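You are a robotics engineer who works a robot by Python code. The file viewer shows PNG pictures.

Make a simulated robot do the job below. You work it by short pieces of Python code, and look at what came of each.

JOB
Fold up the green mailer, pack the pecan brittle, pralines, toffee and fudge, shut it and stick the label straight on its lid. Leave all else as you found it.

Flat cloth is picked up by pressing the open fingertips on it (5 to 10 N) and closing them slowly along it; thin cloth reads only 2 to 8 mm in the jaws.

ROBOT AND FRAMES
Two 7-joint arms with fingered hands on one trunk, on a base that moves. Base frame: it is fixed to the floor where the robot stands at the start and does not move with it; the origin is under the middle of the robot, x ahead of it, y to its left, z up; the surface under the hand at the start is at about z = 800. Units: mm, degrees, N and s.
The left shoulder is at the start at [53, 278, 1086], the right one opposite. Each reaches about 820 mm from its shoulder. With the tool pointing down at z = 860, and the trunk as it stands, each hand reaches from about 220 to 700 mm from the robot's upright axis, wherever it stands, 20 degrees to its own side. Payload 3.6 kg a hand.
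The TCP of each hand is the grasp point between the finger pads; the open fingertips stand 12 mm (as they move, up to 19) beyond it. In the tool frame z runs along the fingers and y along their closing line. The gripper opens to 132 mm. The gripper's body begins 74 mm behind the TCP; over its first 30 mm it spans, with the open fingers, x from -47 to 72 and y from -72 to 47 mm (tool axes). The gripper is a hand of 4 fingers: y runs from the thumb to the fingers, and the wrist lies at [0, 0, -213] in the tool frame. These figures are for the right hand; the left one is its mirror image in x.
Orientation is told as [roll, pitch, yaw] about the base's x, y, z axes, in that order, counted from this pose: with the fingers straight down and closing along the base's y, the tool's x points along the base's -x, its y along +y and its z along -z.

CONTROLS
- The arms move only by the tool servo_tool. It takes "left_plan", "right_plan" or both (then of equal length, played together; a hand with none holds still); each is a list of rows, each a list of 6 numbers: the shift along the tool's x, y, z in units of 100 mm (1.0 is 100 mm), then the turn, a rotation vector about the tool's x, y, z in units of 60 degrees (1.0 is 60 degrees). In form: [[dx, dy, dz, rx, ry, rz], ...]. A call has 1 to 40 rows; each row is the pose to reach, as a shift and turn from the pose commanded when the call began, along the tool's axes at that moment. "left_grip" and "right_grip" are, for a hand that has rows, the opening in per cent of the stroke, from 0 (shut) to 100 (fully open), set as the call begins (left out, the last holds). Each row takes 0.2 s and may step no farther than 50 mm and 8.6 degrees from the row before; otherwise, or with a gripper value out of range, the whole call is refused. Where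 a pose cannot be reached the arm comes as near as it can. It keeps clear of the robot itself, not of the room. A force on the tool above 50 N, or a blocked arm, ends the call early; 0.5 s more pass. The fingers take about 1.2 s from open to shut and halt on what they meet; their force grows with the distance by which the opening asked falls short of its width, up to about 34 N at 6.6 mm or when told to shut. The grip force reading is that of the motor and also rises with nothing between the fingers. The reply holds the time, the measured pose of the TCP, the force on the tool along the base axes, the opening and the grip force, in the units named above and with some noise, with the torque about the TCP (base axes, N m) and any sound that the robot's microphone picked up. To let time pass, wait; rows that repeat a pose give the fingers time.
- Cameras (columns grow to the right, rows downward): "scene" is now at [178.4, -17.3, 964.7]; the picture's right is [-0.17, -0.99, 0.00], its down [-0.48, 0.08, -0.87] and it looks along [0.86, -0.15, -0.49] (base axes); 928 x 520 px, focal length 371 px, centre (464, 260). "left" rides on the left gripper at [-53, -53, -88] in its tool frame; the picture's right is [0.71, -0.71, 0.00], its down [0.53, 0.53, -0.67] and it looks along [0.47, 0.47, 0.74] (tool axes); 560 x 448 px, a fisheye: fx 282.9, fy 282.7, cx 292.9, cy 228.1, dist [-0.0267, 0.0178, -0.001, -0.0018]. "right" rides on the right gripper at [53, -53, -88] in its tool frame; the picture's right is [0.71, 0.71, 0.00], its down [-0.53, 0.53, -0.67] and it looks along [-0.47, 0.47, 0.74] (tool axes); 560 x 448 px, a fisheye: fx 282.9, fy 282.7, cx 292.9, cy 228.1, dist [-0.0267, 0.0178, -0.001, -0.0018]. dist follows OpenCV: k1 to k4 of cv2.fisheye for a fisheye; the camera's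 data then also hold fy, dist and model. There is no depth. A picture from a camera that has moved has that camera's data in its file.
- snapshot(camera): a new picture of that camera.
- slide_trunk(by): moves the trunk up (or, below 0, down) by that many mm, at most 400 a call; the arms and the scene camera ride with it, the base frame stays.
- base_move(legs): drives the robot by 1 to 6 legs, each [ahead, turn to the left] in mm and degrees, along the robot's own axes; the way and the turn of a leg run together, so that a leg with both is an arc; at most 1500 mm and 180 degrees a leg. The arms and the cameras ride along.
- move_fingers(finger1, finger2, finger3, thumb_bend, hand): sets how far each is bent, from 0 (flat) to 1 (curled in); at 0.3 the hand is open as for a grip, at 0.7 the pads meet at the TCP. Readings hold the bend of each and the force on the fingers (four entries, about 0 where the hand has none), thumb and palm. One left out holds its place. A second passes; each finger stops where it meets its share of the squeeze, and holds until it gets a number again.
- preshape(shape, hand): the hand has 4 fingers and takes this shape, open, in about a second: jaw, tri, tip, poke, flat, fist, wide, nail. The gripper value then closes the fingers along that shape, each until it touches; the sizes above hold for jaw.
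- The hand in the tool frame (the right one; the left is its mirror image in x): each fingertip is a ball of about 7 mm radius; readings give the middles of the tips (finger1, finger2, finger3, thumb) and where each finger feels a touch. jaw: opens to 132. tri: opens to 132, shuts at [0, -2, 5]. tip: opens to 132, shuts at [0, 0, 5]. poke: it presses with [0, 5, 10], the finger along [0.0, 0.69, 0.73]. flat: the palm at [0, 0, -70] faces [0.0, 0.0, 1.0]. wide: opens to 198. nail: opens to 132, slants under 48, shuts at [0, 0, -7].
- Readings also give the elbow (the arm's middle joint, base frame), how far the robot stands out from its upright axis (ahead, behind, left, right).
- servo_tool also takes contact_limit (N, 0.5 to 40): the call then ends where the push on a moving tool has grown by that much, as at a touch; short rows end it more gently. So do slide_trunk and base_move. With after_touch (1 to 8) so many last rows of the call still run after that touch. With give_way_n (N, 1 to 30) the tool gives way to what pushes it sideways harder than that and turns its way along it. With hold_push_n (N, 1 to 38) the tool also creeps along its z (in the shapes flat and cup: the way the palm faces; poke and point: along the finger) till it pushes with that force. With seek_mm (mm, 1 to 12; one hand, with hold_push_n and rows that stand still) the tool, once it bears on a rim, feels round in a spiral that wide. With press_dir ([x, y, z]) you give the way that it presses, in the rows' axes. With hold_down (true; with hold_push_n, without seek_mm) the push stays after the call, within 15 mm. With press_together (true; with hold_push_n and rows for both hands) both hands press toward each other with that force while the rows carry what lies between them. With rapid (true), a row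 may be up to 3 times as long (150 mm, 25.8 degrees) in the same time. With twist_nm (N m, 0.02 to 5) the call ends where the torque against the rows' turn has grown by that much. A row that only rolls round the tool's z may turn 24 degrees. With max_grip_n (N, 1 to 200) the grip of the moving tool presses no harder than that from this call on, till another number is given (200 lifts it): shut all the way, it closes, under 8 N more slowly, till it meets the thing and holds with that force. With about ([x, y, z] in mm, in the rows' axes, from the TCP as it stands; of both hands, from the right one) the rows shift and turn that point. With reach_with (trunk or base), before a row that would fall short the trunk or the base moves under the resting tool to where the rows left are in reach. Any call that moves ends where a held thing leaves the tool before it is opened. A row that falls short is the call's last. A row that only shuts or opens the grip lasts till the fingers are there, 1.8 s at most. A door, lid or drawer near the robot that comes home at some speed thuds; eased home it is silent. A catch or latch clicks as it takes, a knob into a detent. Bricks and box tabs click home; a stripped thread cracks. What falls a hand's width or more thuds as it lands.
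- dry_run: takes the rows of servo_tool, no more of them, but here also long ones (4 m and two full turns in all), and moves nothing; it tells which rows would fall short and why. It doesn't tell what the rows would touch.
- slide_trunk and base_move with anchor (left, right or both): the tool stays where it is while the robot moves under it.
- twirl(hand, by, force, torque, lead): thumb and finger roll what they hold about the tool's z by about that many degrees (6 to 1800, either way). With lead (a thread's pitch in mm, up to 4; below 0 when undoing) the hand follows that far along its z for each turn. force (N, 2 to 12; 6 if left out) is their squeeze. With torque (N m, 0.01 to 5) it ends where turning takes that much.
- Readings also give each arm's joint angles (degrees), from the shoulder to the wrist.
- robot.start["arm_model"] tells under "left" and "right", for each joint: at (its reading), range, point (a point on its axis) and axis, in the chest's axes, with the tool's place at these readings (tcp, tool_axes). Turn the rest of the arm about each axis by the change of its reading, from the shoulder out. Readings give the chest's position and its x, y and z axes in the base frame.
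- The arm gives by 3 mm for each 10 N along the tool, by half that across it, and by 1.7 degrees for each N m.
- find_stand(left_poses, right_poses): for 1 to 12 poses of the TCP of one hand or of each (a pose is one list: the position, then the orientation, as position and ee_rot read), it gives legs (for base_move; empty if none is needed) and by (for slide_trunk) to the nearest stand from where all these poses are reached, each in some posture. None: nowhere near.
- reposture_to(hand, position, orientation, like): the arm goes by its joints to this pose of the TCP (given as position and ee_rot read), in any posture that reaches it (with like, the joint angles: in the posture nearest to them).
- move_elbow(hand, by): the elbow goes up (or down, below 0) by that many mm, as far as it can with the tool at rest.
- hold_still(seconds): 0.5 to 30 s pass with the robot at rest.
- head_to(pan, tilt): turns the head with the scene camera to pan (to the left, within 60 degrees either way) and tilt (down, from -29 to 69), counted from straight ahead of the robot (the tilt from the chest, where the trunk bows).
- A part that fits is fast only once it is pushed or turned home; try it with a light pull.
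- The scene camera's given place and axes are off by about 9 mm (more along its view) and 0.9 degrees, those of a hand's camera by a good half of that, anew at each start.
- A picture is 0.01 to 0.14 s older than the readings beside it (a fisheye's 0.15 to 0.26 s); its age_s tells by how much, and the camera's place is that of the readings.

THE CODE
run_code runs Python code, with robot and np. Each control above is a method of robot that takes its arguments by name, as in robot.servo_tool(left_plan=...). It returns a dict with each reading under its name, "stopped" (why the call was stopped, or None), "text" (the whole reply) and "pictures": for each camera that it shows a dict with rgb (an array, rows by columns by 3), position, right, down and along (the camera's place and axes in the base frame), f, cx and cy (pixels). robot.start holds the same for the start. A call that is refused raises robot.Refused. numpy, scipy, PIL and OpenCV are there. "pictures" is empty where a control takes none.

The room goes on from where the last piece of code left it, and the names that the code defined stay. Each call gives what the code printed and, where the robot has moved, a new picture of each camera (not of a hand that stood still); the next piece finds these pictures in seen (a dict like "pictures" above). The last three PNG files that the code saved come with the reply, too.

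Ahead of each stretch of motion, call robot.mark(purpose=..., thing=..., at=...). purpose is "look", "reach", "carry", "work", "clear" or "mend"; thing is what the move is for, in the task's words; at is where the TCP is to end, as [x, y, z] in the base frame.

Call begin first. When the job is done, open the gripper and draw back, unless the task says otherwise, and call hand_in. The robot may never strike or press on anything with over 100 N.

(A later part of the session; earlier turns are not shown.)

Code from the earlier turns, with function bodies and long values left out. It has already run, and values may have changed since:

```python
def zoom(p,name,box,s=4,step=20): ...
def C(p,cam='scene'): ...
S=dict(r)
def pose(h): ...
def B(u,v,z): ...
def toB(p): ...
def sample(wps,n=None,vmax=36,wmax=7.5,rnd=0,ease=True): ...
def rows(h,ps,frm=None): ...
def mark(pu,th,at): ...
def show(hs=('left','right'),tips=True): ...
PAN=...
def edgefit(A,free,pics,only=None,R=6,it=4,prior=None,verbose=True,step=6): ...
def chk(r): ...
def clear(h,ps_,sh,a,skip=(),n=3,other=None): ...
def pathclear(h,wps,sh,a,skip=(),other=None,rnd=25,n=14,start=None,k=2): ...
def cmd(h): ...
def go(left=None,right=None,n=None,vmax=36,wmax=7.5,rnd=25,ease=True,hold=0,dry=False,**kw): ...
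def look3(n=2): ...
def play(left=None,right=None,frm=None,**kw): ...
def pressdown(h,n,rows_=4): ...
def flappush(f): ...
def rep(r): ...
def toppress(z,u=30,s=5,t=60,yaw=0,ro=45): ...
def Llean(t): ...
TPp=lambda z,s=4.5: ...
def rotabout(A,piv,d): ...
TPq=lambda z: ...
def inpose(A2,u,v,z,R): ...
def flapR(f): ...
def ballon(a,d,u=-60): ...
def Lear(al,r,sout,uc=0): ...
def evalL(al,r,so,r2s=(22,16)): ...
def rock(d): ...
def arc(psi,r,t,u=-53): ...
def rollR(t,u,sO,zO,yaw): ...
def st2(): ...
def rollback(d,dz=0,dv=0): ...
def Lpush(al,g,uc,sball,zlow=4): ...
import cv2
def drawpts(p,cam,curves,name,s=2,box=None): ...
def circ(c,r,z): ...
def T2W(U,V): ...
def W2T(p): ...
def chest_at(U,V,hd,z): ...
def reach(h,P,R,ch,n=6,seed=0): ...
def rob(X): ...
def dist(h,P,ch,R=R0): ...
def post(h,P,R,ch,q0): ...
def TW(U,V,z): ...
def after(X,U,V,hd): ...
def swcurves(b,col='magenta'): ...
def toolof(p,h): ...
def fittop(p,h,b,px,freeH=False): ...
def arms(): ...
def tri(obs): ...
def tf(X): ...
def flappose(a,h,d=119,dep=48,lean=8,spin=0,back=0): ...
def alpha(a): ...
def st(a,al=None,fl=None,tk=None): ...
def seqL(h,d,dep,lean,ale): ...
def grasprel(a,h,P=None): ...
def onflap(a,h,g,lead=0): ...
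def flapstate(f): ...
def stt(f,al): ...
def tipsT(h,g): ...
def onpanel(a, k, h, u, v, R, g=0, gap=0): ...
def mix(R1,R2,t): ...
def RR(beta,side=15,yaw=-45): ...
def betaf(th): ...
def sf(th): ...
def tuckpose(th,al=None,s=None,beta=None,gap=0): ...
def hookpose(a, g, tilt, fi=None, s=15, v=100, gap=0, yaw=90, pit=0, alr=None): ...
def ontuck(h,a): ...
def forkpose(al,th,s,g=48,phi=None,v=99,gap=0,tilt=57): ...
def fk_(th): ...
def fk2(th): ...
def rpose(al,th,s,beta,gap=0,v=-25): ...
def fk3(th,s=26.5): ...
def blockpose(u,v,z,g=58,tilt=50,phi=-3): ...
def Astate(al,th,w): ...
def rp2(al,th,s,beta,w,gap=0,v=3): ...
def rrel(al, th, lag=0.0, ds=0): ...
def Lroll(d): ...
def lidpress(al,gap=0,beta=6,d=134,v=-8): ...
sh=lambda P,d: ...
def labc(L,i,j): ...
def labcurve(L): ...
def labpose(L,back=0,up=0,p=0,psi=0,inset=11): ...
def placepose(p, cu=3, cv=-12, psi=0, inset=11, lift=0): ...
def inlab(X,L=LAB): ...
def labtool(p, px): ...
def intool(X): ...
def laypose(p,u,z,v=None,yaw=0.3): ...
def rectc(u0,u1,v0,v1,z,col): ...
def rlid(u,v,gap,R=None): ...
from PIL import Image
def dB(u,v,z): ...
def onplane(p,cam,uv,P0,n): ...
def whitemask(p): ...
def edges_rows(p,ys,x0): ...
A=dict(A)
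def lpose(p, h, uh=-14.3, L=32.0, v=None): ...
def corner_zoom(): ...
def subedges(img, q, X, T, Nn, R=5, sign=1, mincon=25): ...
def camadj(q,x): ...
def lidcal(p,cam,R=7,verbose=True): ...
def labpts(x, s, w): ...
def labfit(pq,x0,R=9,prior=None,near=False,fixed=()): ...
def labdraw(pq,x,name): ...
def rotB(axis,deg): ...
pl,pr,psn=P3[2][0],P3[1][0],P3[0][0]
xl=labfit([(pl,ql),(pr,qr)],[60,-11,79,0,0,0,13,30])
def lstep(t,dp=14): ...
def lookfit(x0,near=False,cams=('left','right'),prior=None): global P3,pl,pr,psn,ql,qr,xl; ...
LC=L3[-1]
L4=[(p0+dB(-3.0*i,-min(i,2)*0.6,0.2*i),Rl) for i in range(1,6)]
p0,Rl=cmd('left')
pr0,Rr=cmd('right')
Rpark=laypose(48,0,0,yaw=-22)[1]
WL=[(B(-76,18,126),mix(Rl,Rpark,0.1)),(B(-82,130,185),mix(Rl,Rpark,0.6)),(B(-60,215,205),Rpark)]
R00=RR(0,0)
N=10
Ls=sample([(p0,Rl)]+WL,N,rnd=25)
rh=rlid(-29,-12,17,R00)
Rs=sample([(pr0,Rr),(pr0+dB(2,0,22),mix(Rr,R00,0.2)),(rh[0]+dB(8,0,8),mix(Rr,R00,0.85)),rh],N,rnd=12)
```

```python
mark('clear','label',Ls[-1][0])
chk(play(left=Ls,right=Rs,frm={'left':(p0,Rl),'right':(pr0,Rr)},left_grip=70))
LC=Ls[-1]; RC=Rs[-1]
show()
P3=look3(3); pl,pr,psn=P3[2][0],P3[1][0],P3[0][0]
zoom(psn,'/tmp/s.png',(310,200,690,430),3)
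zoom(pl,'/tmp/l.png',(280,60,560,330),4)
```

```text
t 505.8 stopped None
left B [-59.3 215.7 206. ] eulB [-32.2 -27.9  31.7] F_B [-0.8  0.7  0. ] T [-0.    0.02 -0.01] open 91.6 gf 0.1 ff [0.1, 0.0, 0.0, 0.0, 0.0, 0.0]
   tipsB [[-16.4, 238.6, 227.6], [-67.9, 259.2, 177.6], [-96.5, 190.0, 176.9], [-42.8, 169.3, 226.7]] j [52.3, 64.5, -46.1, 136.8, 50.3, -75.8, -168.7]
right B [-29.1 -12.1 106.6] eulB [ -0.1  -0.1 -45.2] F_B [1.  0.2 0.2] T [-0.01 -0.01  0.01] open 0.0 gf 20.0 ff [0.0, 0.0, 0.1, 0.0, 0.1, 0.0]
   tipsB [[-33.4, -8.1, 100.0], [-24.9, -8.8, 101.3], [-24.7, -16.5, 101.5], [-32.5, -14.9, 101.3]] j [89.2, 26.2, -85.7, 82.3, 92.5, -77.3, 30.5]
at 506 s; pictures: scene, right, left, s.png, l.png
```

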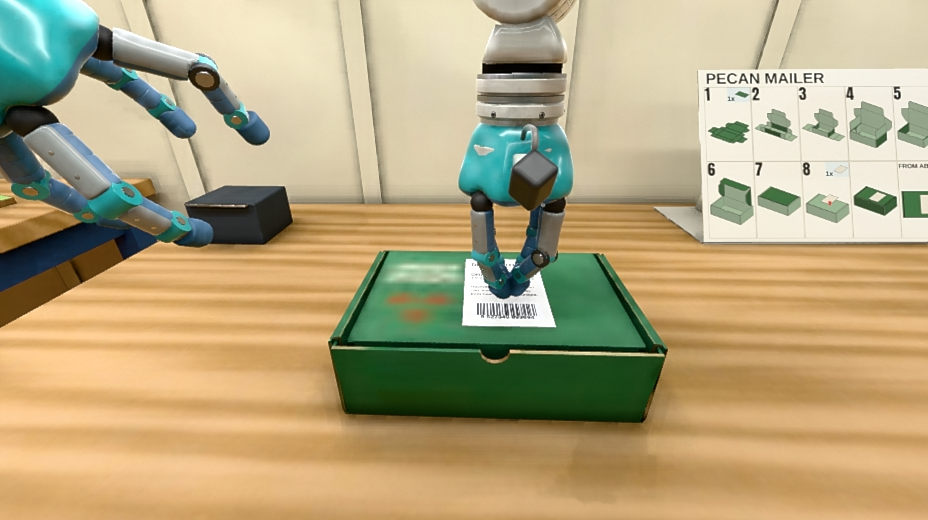

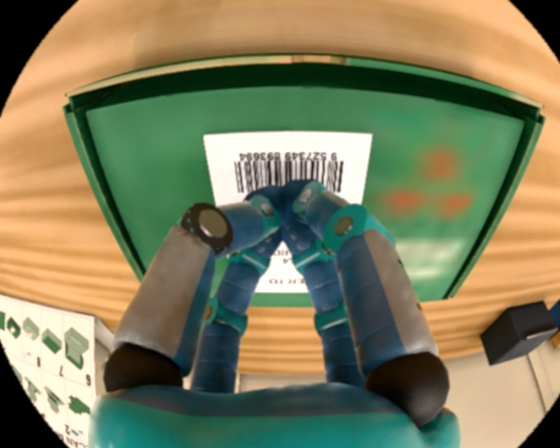

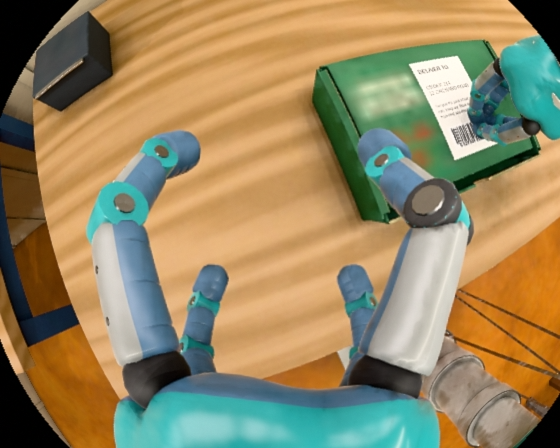

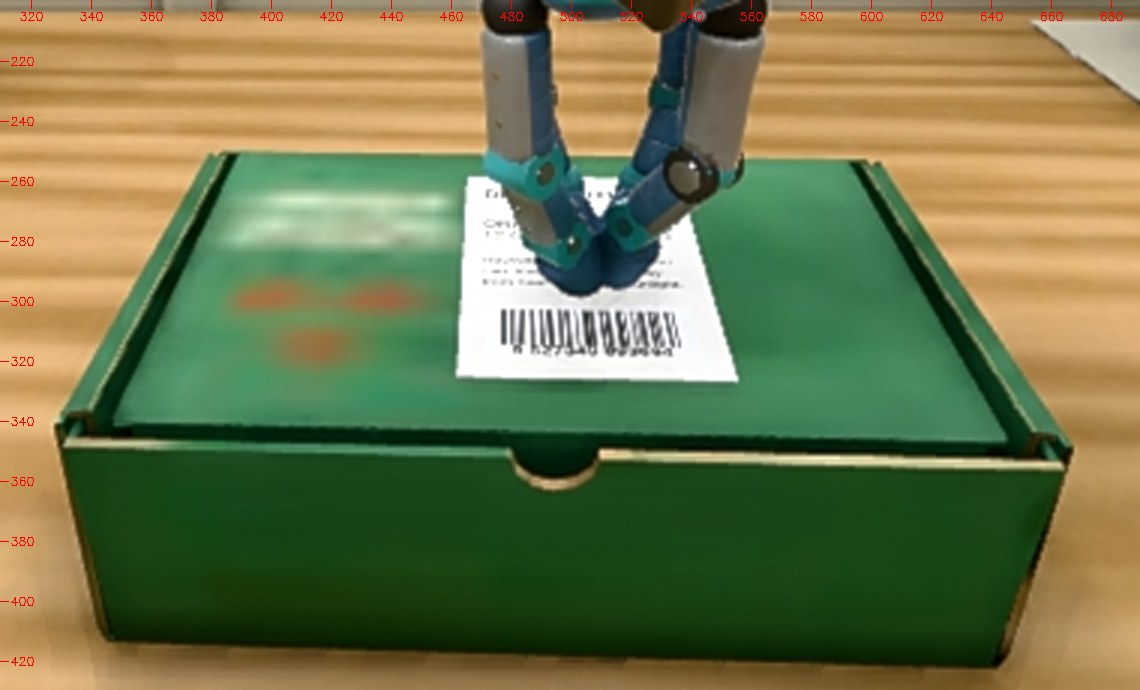

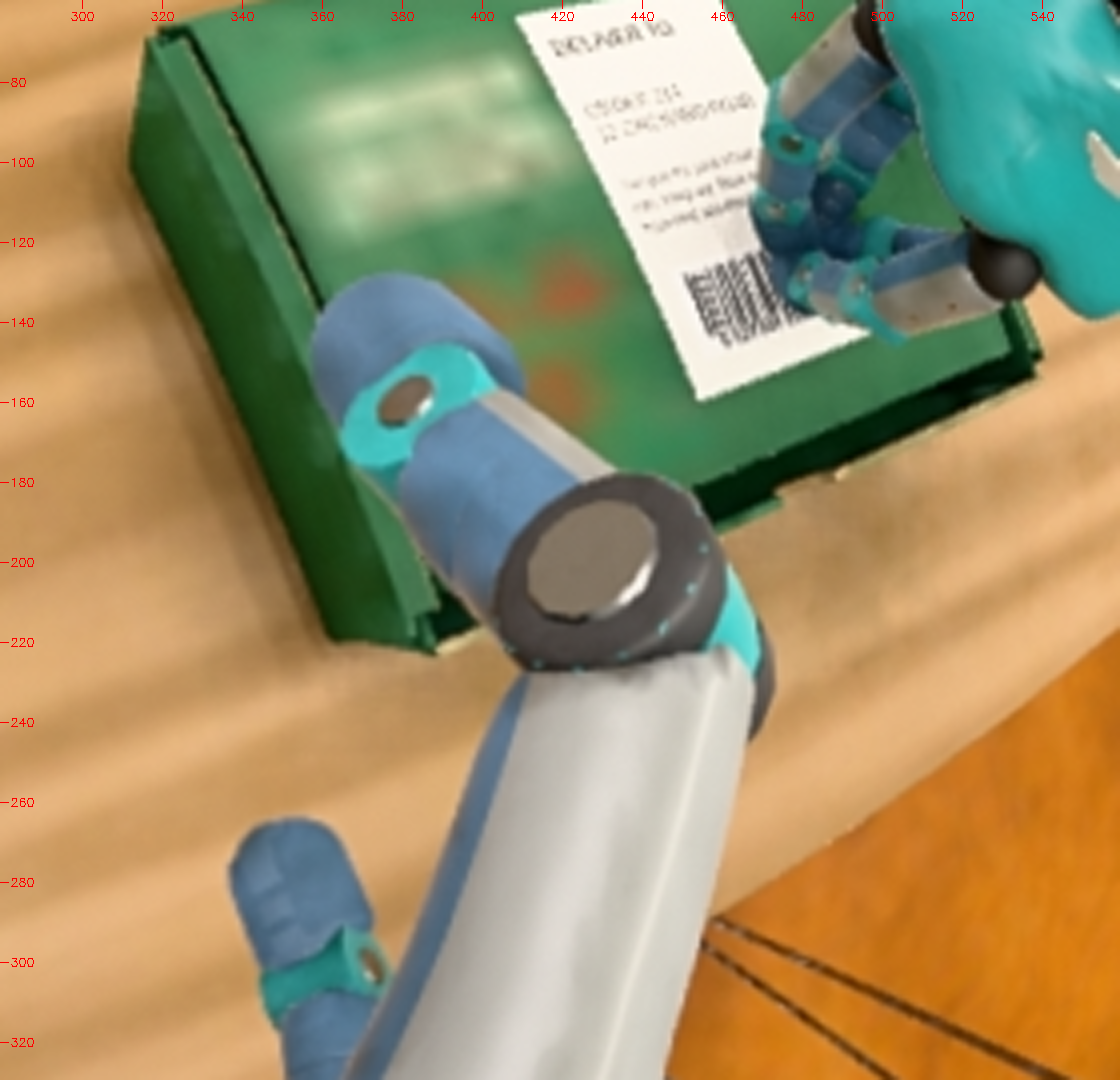

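```python
Rt=RR(1.6,0)
t1=rlid(-38,-12,1.5,Rt)
seq=[(RC[0]+(t1[0]-RC[0])*np.array([a,a,b]),mix(RC[1],Rt,a)) for a,b in ((0.6,0.35),(0.95,0.8),(1,1))]
mark('work','label',t1[0]-[0,0,2])
chk(play(right=seq,frm={'right':RC}))
pressdown('right',11,4)
show(('right',))
P3=look3(2); pl,pr,psn=P3[2][0],P3[1][0],P3[0][0]
zoom(psn,'/tmp/s.png',(420,240,600,350),6)
# where the fingers really stand on the label
qr=lidcal(pr,'right'); xl=labfit([(pr,qr)],[61,-11,78.6,0.8,0,0,0,0],near=True,prior=[20,20,0.1,10,0.1,0.1,0.1,0.1]); labdraw([(pr,qr)],xl,'/tmp/fit.png')
q0=C(pr,'right'); p,R=pose('right')
Rq0=np.array([q0[k] for k in('right','down','along')]).T; Rq=np.array([qr[k] for k in('right','down','along')]).T
tip=p+R@np.array([0,0,12.]); print('tip in lid frame',toB(np.array(qr['position'])+Rq@Rq0.T@(tip-np.array(q0['position']))).round(1),'read',toB(tip).round(1))
```

```text
t 508.0 stopped None
right B [-39.1 -11.   91.3] eulB [  0.8  -0.9 -45.2] F_B [-1.2 -1.8 12.2] T [0.06 0.09 0.05] open 0.0 gf 19.7 ff [0.0, 0.1, 0.0, 0.0, 0.1, 0.1]
   tipsB [[-43.0, -7.2, 84.8], [-34.8, -7.7, 86.1], [-34.6, -15.4, 86.3], [-42.4, -13.8, 85.9]] j [87.8, 26.2, -86.8, 85.1, 89.4, -75.3, 33.6]
   | left_mean force: [0.03, 0.18, -0.16] | right_mean force: [-0.86, -1.29, 8.9]
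right adj B [ 7.8 -0.3  2.8] [-0.27  1.48  0.34] n [51, 12] med 0.05
far edge [ 58.6 -11.6  82. ] yaw 0.66 roll 0.0 slopes [-0. -0. -0.] n [34] med 0.04
  centreline [[58.6, -11.6, 82.0], [20.8, -12.1, 82.0], [-17.0, -12.5, 82.0], [-54.8, -12.9, 82.0]]
tip in lid frame [-33.6 -11.3  80. ] read [-38.8 -11.   79.3]
at 508 s; pictures: scene, right, s.png, fit.png
```

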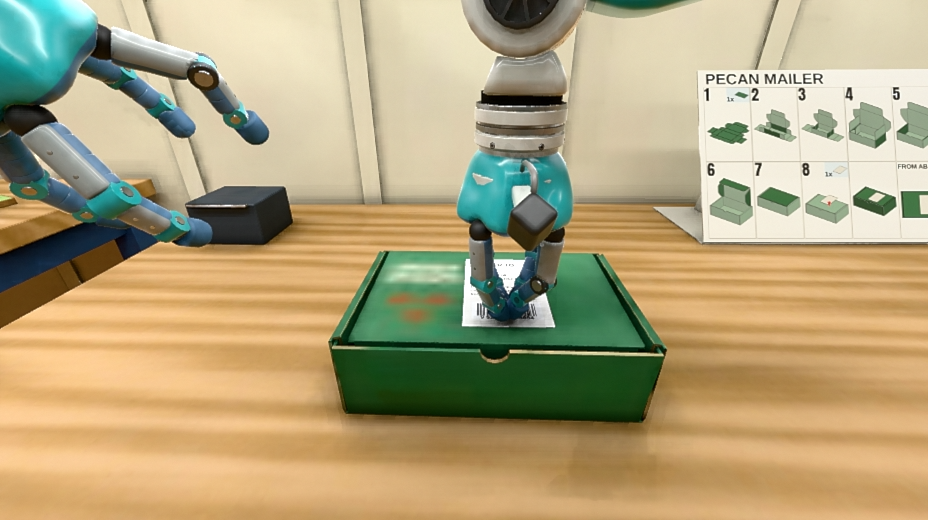

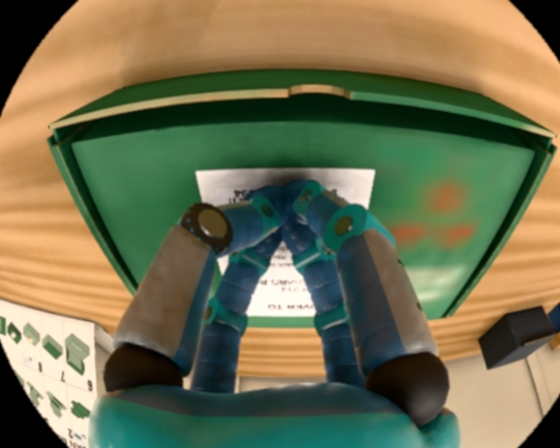

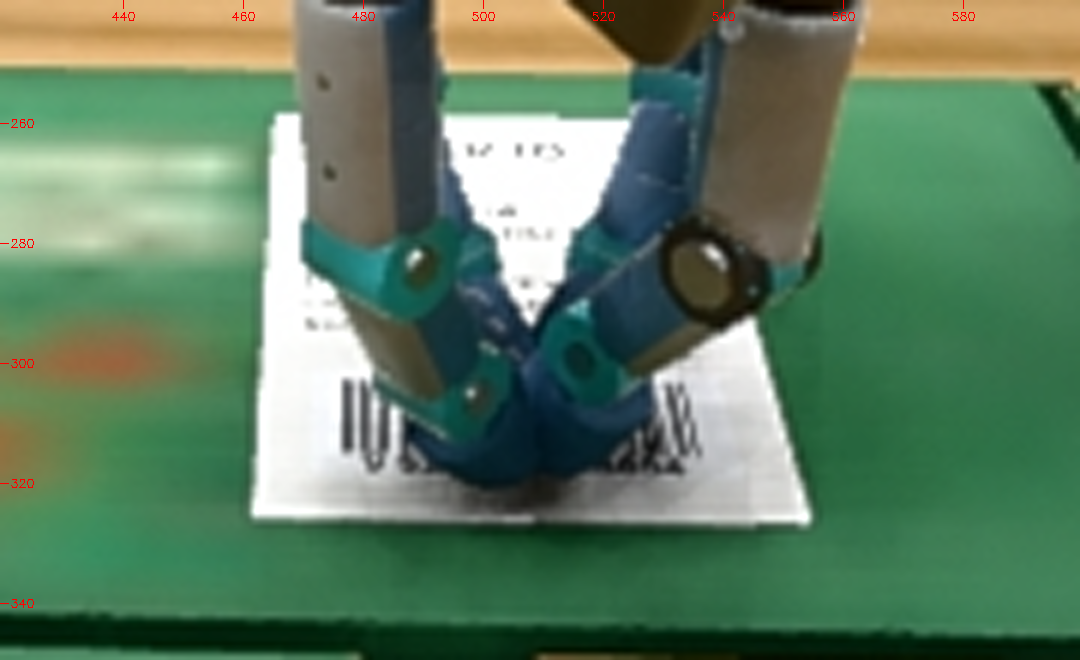

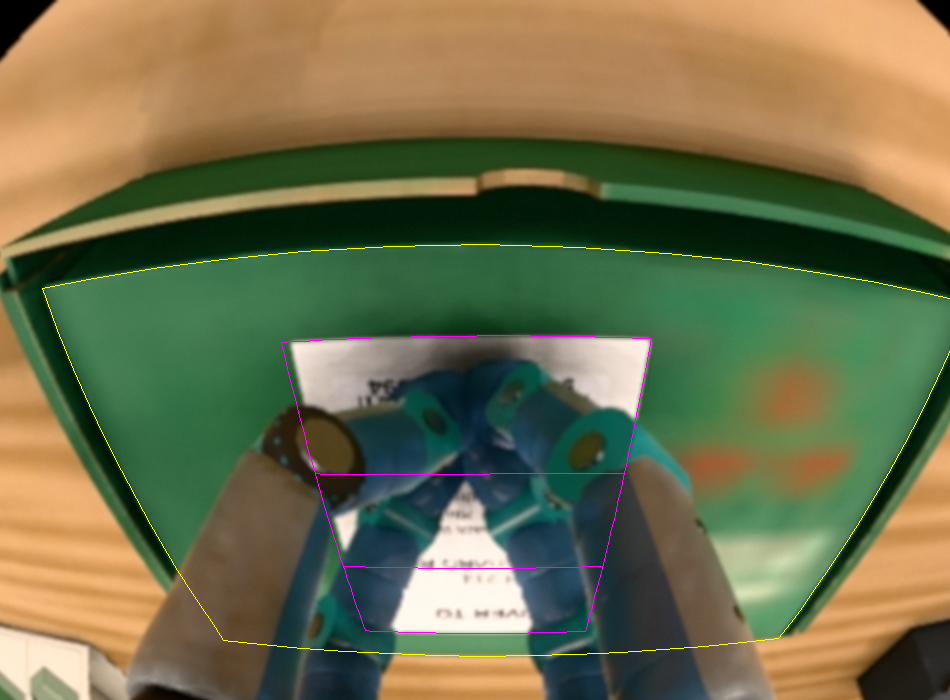

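```python
pr0,Rr=cmd('right'); print(toB(pr0))
def zl(u): return 92.6+0.028*(u+39)     # TCP height at first touch
d1=B(-16,-11.5,zl(-16)+2.0)
seq=[(pr0+dB(2,0,16),Rt),(B(-28,-11.5,108),Rt),(B(-19,-11.5,107),Rt),(B(-16,-11.5,101),Rt),(d1,Rt)]
mark('work','label',d1-[0,0,3])
chk(play(right=seq,frm={'right':(pr0,Rr)},right_grip=55))
pressdown('right',15,4)
show(('right',))
P3=look3(2); pl,pr,psn=P3[2][0],P3[1][0],P3[0][0]
zoom(psn,'/tmp/s.png',(420,240,600,350),6)
Image.fromarray(cv2.resize(pr['rgb'],None,fx=2,fy=2,interpolation=cv2.INTER_CUBIC)).save('/tmp/r.png')
```

```text
[-38.58 -11.35  87.27]
t 510.5 stopped None
right B [-15.7 -11.5  90. ] eulB [  1.5  -1.2 -44.7] F_B [-2.9 -2.6 15.6] T [-0.06  0.1   0.  ] open 72.4 gf 0.3 ff [6.2, 1.8, 4.9, 0.0, 2.8, 0.0]
   tipsB [[-45.7, 19.0, 84.1], [14.7, 19.5, 86.2], [15.1, -42.4, 85.9], [-45.5, -42.1, 83.3]] j [87.3, 24.9, -86.1, 79.7, 89.2, -75.7, 28.9]
   | left_mean force: [0.17, -0.12, -0.13] | right_mean force: [-1.84, -1.44, 11.22] | right_touch: [[44.4, -1.0, 12.4], [-0.5, 43.1, 13.1], [-44.1, -1.6, 11.9], [0.4, -46.5, 12.5]]
at 511 s; pictures: scene, right, s.png, r.png
```

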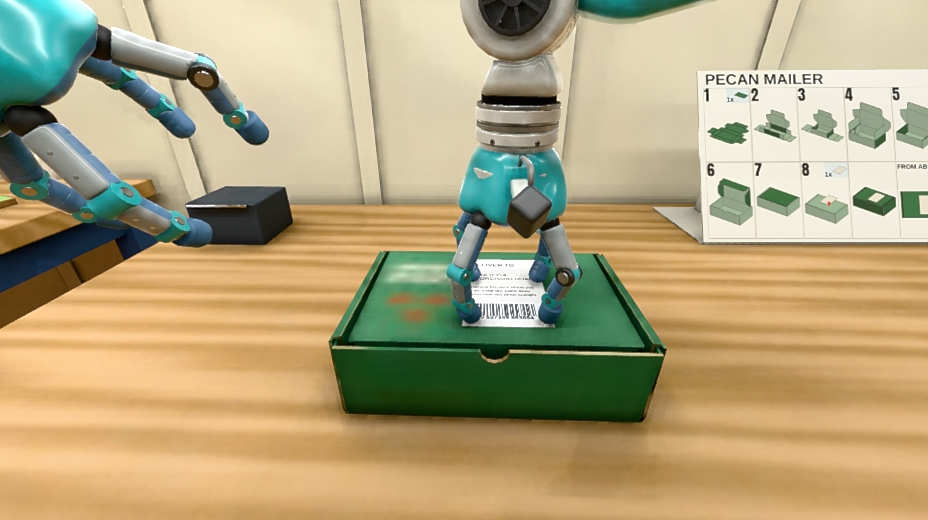

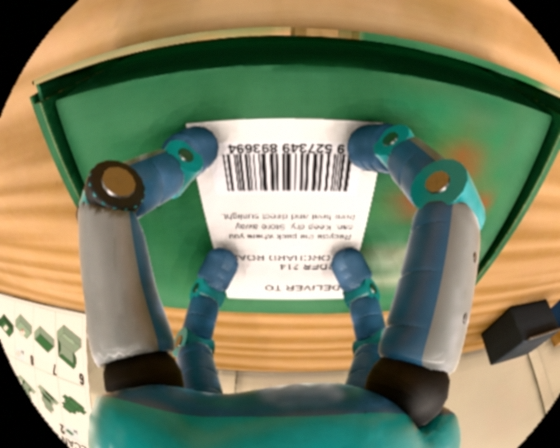

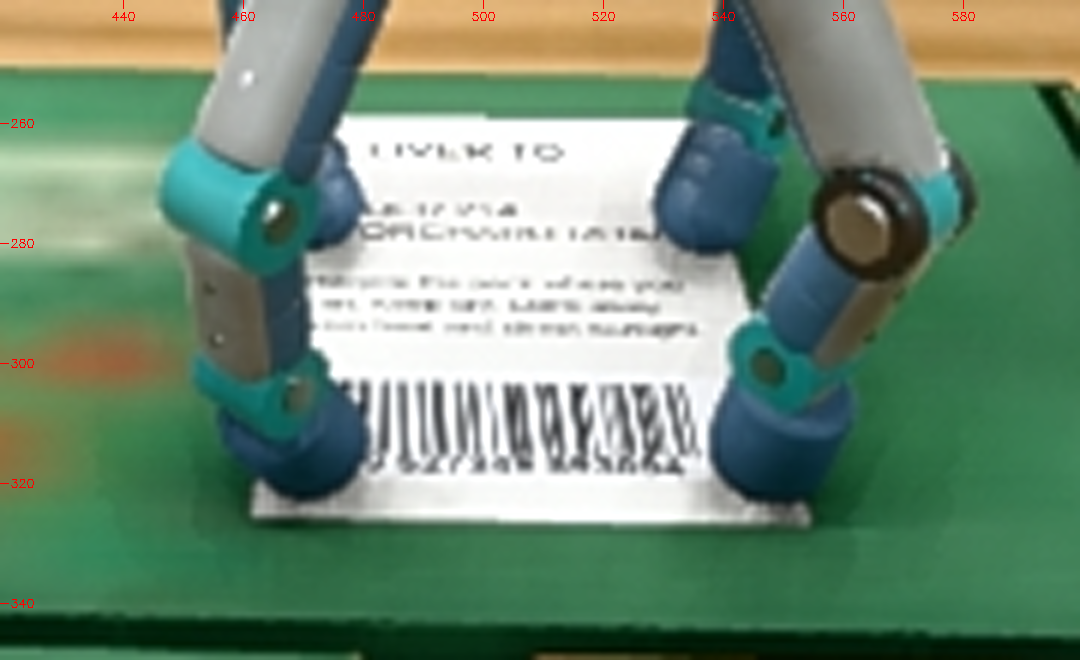

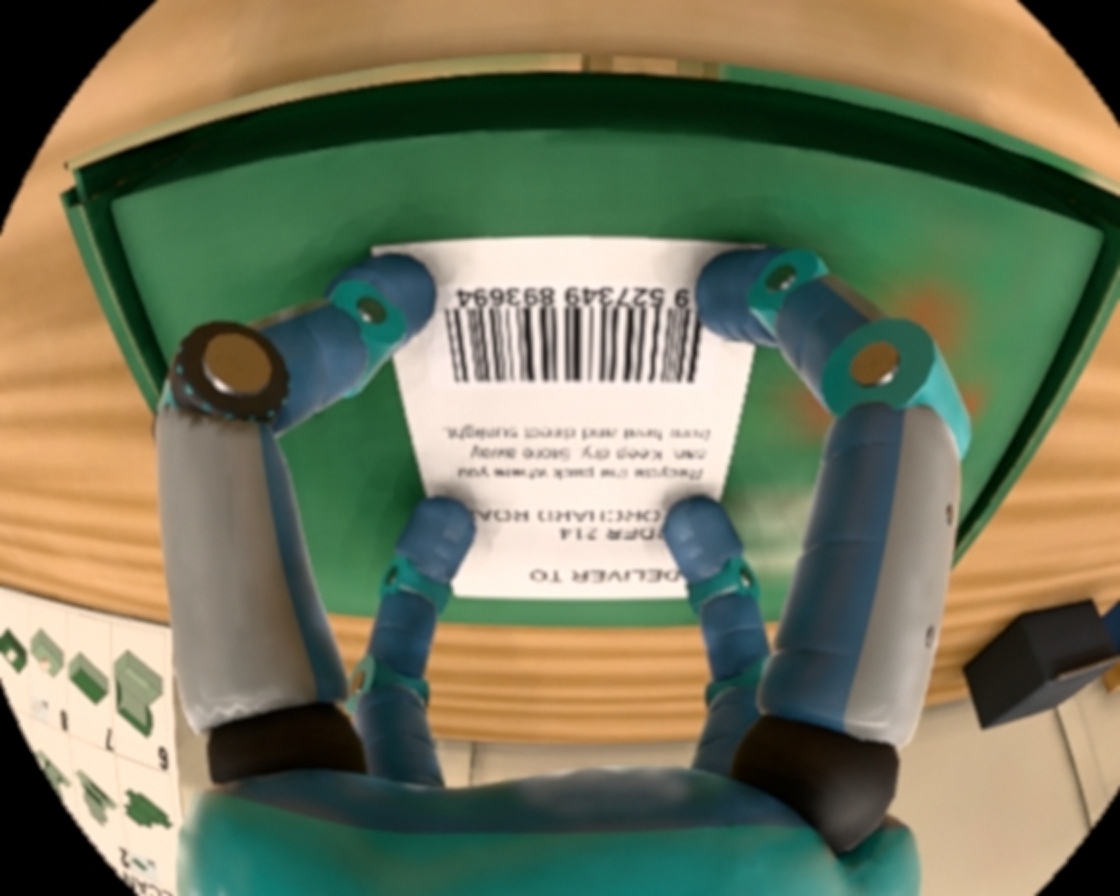

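```python
pr0,Rr=cmd('right'); print(toB(pr0))
d2=B(16.5,-11.5,zl(16.5)+0.5)
seq=[(B(-15,-11.5,98),Rt),(B(-3,-11.5,103),Rt),(B(13,-11.5,101),Rt),(d2,Rt)]
mark('work','label',d2-[0,0,3])
chk(play(right=seq,frm={'right':(pr0,Rr)}))
pressdown('right',16,4)
show(('right',))
P3=look3(4); pl,pr,psn=P3[2][0],P3[1][0],P3[0][0]
BEF=P3
zoom(psn,'/tmp/s.png',(420,240,600,350),6)
Image.fromarray(cv2.resize(pr['rgb'],None,fx=2,fy=2,interpolation=cv2.INTER_CUBIC)).save('/tmp/r.png')
```

```text
[-16.33 -11.72  83.87]
t 513.0 stopped None
right B [ 16.3 -11.1  91.5] eulB [  1.3  -1.1 -45.2] F_B [-2.1 -1.6 14.3] T [0.12 0.08 0.  ] open 72.3 gf 0.0 ff [7.5, 2.7, 4.0, 0.0, 0.9, 0.0]
   tipsB [[-14.4, 20.0, 86.0], [47.4, 19.3, 87.0], [47.2, -41.1, 86.9], [-13.9, -40.8, 83.8]] j [87.1, 22.0, -84.7, 69.4, 90.3, -76.9, 21.7]
   | left_mean force: [0.17, 0.06, 0.04] | right_mean force: [-1.75, -0.98, 12.01] | right_touch: [[43.1, -1.2, 13.1], [0.2, 43.8, 12.8], [-43.9, 0.1, 12.5], [0.2, -45.6, 12.0]]
at 513 s; pictures: scene, right, s.png, r.png
```

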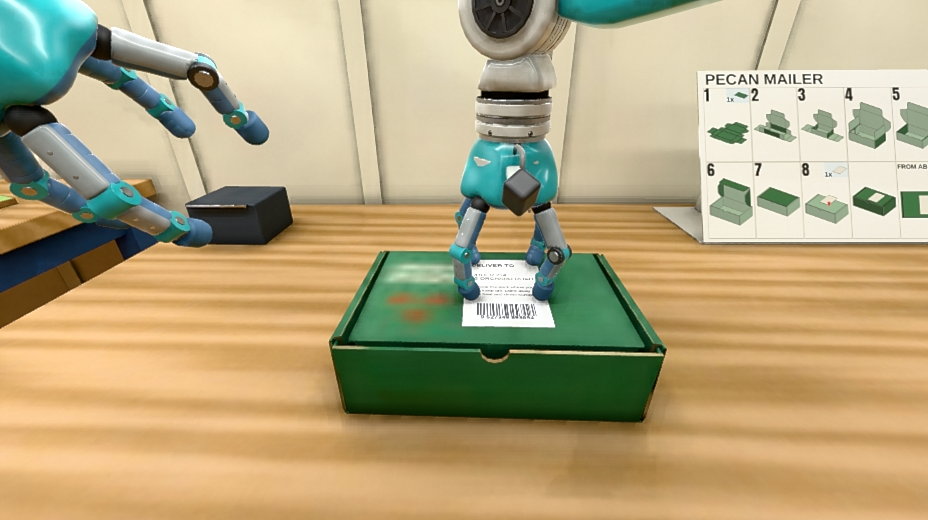

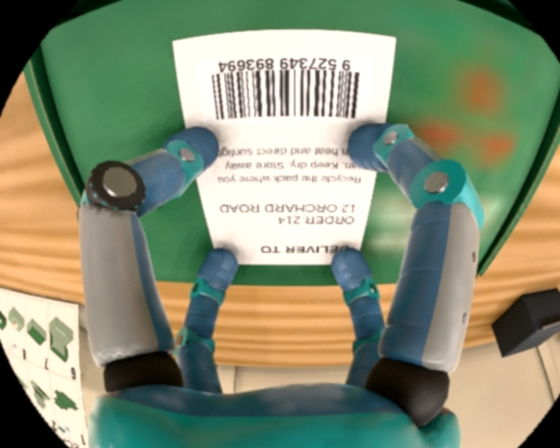

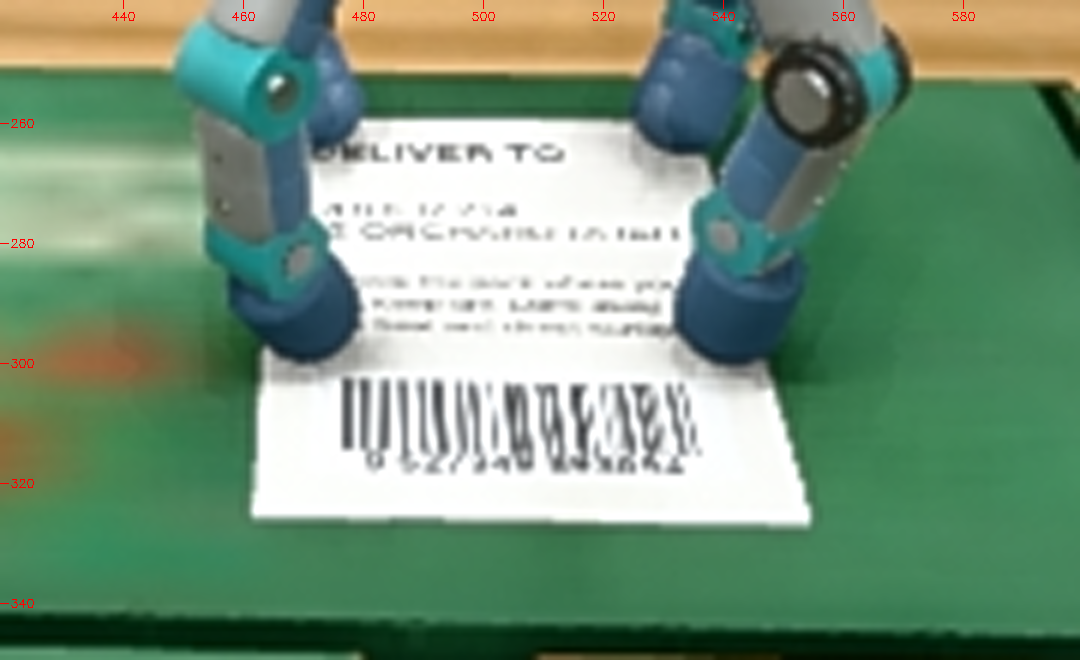

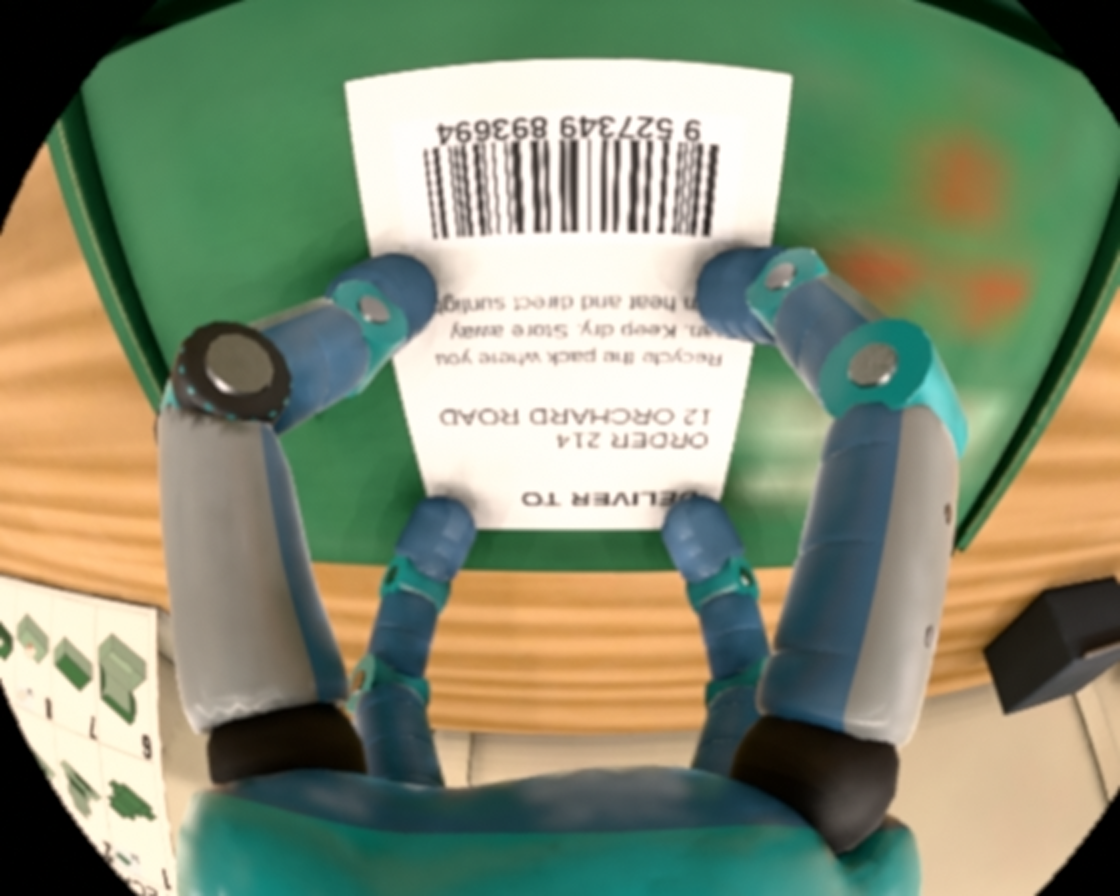

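```python
pr0,Rr=cmd('right'); print(toB(pr0))
up=max(0,91.5+0.3-toB(pr0)[2]); print(up)
seq=[(pr0+dB(du,0,up),Rr) for du in (0,0,0,-2,-4,-6)]
mark('work','label',seq[-1][0])
chk(play(right=seq,frm={'right':(pr0,Rr)},hold_push_n=2.5))
show(('right',))
P3=look3(4); pl,pr,psn=P3[2][0],P3[1][0],P3[0][0]
a=zoom(BEF[0][0],None,(320,240,680,430),3); b=zoom(psn,None,(320,240,680,430),3)
Image.fromarray(np.vstack([a,b])).save('/tmp/s.png')
def shift(a,b,box):
    x0,y0,x1,y1=box; A_=cv2.cvtColor(a['rgb'],cv2.COLOR_RGB2GRAY).astype('float32')[y0:y1,x0:x1]; B_=cv2.cvtColor(b['rgb'],cv2.COLOR_RGB2GRAY).astype('float32')[y0:y1,x0:x1]
    w=np.eye(2,3,dtype='float32'); cv2.findTransformECC(A_,B_,w,cv2.MOTION_TRANSLATION); return w[:,2].round(2)
for nm,bx in [('label near edge',(455,312,565,334)),('box left corner',(322,325,365,420)),('box right corner',(630,330,675,428))]:
    print(nm,shift(BEF[0][0],psn,bx))
```

```text
[ 16.2  -12.52  84.32]
7.48269586605231
t 514.5 stopped None
right B [ 10.2 -11.5  91.9] eulB [  0.9  -1.3 -45.1] F_B [ 1.2 -0.2  1.9] T [ 0.05 -0.02  0.  ] open 72.2 gf 0.1 ff [0.0, 1.9, 0.0, 0.0, 0.0, 0.0]
   tipsB [[-20.6, 19.5, 86.2], [41.9, 20.0, 87.4], [41.2, -41.6, 87.5], [-19.9, -41.4, 84.5]] j [87.1, 22.5, -84.6, 71.4, 90.0, -77.3, 23.3]
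   | right_touch: [-, [-0.3, 45.4, 13.7], -, -]
label near edge [0.21 0.08]
box left corner [-0.6   0.34]
box right corner [0.91 0.34]
at 515 s; pictures: scene, right, s.png
```

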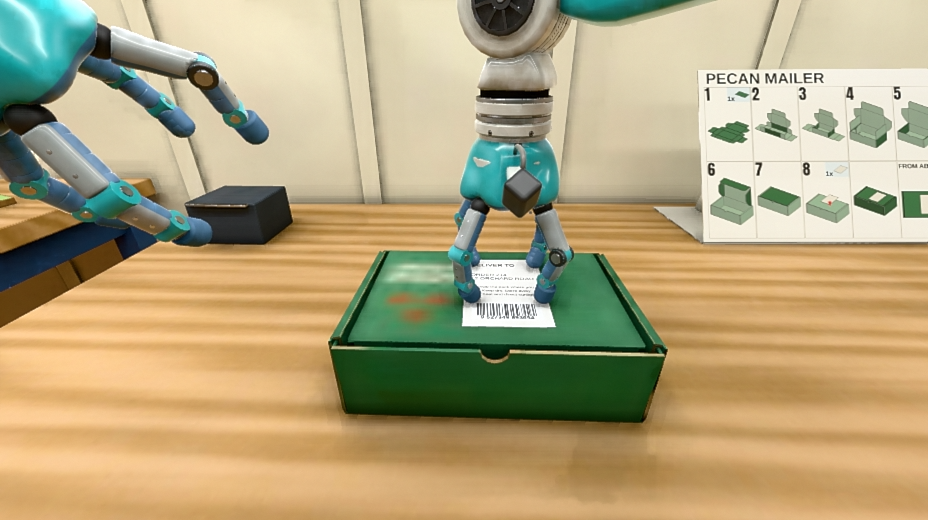

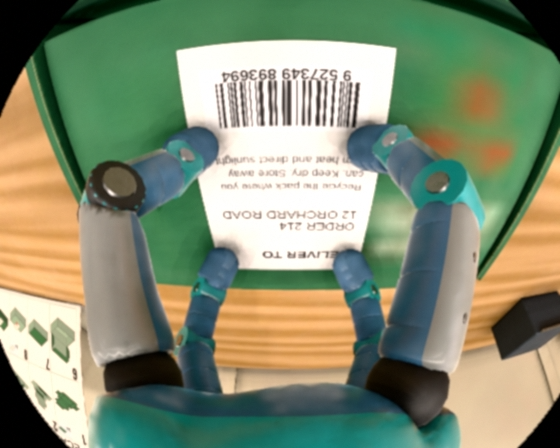

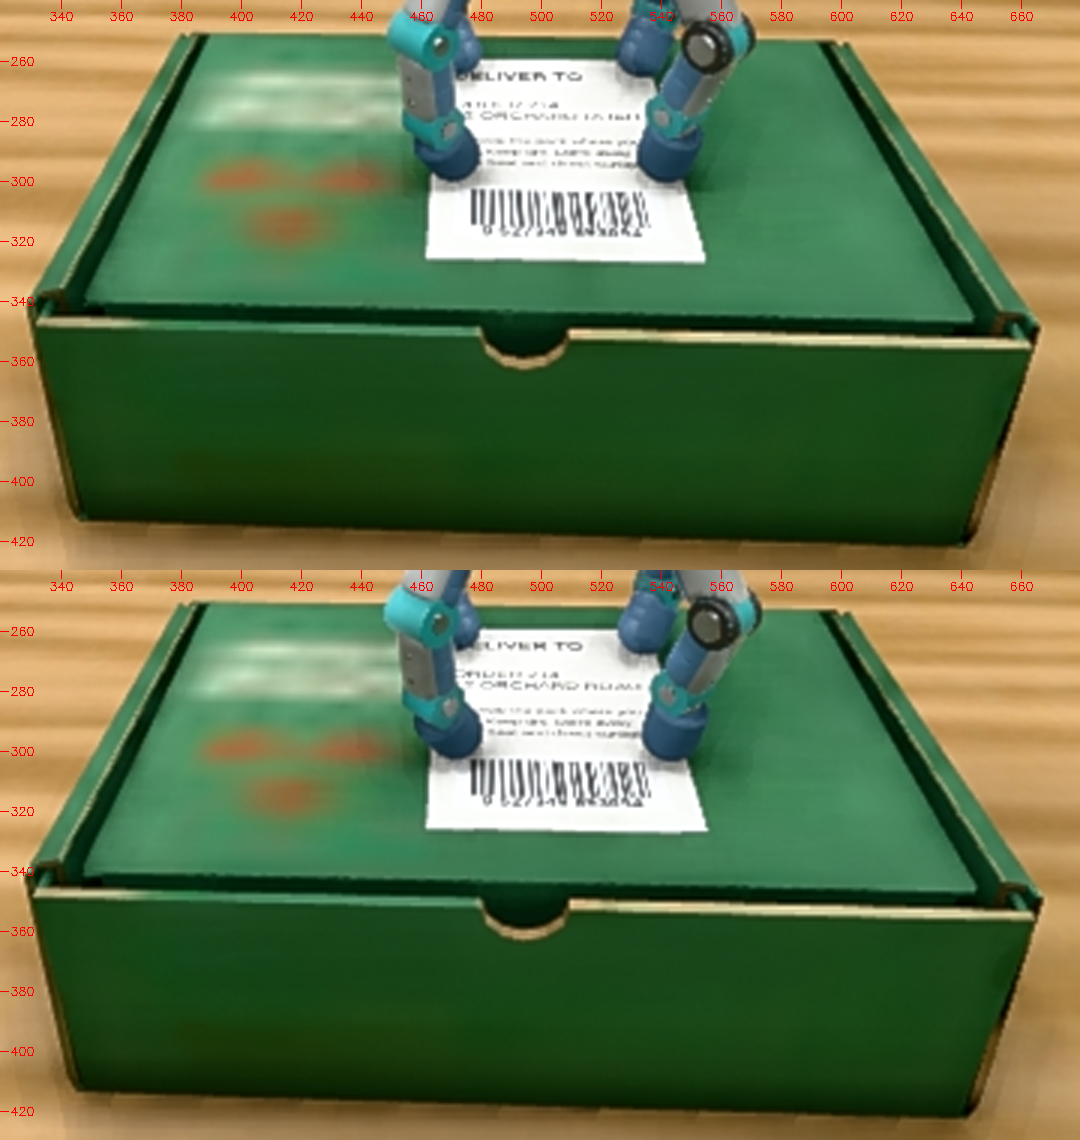

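```python
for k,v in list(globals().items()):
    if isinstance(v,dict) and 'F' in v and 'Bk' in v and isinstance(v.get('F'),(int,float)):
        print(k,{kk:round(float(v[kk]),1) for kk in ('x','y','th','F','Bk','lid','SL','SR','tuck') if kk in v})
for k in ('F','eFL','SL','TL','IL','tuck','dL'): print(k,PAN[k][:2],PAN[k][2])
Af=edgefit(st(A,0),['x','y','th','F','Bk','SL','SR'],P3,only=['lid','F','SL','SR','Bk','TL','TR','eFL','eFR'],R=6,it=5)
zoom(pl,'/tmp/l.png',(290,30,560,240),4)
```

```text
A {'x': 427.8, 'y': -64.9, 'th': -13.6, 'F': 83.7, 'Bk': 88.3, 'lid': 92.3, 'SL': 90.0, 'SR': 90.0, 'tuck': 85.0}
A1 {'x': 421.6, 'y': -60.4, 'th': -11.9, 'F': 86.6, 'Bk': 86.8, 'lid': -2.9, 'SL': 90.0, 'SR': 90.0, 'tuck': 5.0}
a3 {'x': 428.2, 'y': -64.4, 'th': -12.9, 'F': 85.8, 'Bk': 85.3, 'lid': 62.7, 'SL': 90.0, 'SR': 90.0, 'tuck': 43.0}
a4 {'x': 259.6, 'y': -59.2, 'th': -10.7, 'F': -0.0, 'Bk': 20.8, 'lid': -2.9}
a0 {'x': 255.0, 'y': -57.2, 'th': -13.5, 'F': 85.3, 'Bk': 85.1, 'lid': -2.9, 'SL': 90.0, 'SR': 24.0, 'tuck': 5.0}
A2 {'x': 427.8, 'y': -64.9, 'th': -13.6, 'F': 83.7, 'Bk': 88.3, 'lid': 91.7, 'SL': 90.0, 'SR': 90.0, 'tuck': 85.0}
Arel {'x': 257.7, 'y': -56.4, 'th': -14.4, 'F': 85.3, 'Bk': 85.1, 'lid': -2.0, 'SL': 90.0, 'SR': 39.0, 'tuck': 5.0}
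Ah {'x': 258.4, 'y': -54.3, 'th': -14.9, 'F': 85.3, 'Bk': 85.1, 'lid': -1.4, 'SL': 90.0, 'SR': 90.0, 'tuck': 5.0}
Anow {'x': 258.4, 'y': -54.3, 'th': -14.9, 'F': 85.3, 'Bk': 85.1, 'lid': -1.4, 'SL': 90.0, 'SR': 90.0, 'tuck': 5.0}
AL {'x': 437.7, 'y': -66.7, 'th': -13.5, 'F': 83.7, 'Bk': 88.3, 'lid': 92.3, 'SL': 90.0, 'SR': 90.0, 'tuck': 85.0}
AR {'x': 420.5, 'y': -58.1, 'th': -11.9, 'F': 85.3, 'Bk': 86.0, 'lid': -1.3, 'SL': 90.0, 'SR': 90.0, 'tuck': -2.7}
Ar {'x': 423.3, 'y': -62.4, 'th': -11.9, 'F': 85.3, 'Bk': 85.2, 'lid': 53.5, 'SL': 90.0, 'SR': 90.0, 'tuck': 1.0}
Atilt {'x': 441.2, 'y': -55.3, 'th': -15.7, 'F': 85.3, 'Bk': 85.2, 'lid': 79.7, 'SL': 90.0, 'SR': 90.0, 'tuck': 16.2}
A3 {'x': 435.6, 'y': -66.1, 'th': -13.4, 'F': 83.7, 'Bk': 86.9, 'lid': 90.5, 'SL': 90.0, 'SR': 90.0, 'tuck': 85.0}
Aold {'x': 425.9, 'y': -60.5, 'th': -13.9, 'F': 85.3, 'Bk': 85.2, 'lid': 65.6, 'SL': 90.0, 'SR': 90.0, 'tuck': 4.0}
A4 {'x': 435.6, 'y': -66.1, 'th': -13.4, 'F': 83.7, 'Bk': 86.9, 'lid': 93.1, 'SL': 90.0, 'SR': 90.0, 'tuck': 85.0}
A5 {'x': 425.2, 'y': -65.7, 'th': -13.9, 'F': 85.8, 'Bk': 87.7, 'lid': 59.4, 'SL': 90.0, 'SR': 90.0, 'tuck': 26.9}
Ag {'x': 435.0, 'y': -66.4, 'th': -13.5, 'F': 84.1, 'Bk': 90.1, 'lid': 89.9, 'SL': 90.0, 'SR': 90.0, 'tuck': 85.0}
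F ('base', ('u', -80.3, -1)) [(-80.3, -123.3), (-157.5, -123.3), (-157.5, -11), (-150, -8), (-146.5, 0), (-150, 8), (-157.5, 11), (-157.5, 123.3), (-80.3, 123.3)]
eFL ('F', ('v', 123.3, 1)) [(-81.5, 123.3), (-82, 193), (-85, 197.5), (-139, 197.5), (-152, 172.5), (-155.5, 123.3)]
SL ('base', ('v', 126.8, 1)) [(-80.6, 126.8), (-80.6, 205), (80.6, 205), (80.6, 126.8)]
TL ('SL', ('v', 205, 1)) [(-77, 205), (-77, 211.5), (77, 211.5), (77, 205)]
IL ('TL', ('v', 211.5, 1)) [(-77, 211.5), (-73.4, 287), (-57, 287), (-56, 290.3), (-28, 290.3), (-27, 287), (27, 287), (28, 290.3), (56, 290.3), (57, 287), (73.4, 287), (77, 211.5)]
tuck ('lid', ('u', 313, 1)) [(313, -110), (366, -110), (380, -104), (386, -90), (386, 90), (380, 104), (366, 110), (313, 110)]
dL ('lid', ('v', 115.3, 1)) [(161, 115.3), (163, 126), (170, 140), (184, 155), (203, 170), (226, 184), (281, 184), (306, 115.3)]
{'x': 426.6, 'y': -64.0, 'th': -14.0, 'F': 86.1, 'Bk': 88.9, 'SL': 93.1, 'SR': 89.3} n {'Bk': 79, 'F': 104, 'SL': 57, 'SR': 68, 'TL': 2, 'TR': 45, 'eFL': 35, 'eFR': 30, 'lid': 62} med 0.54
at 515 s; pictures: l.png
```

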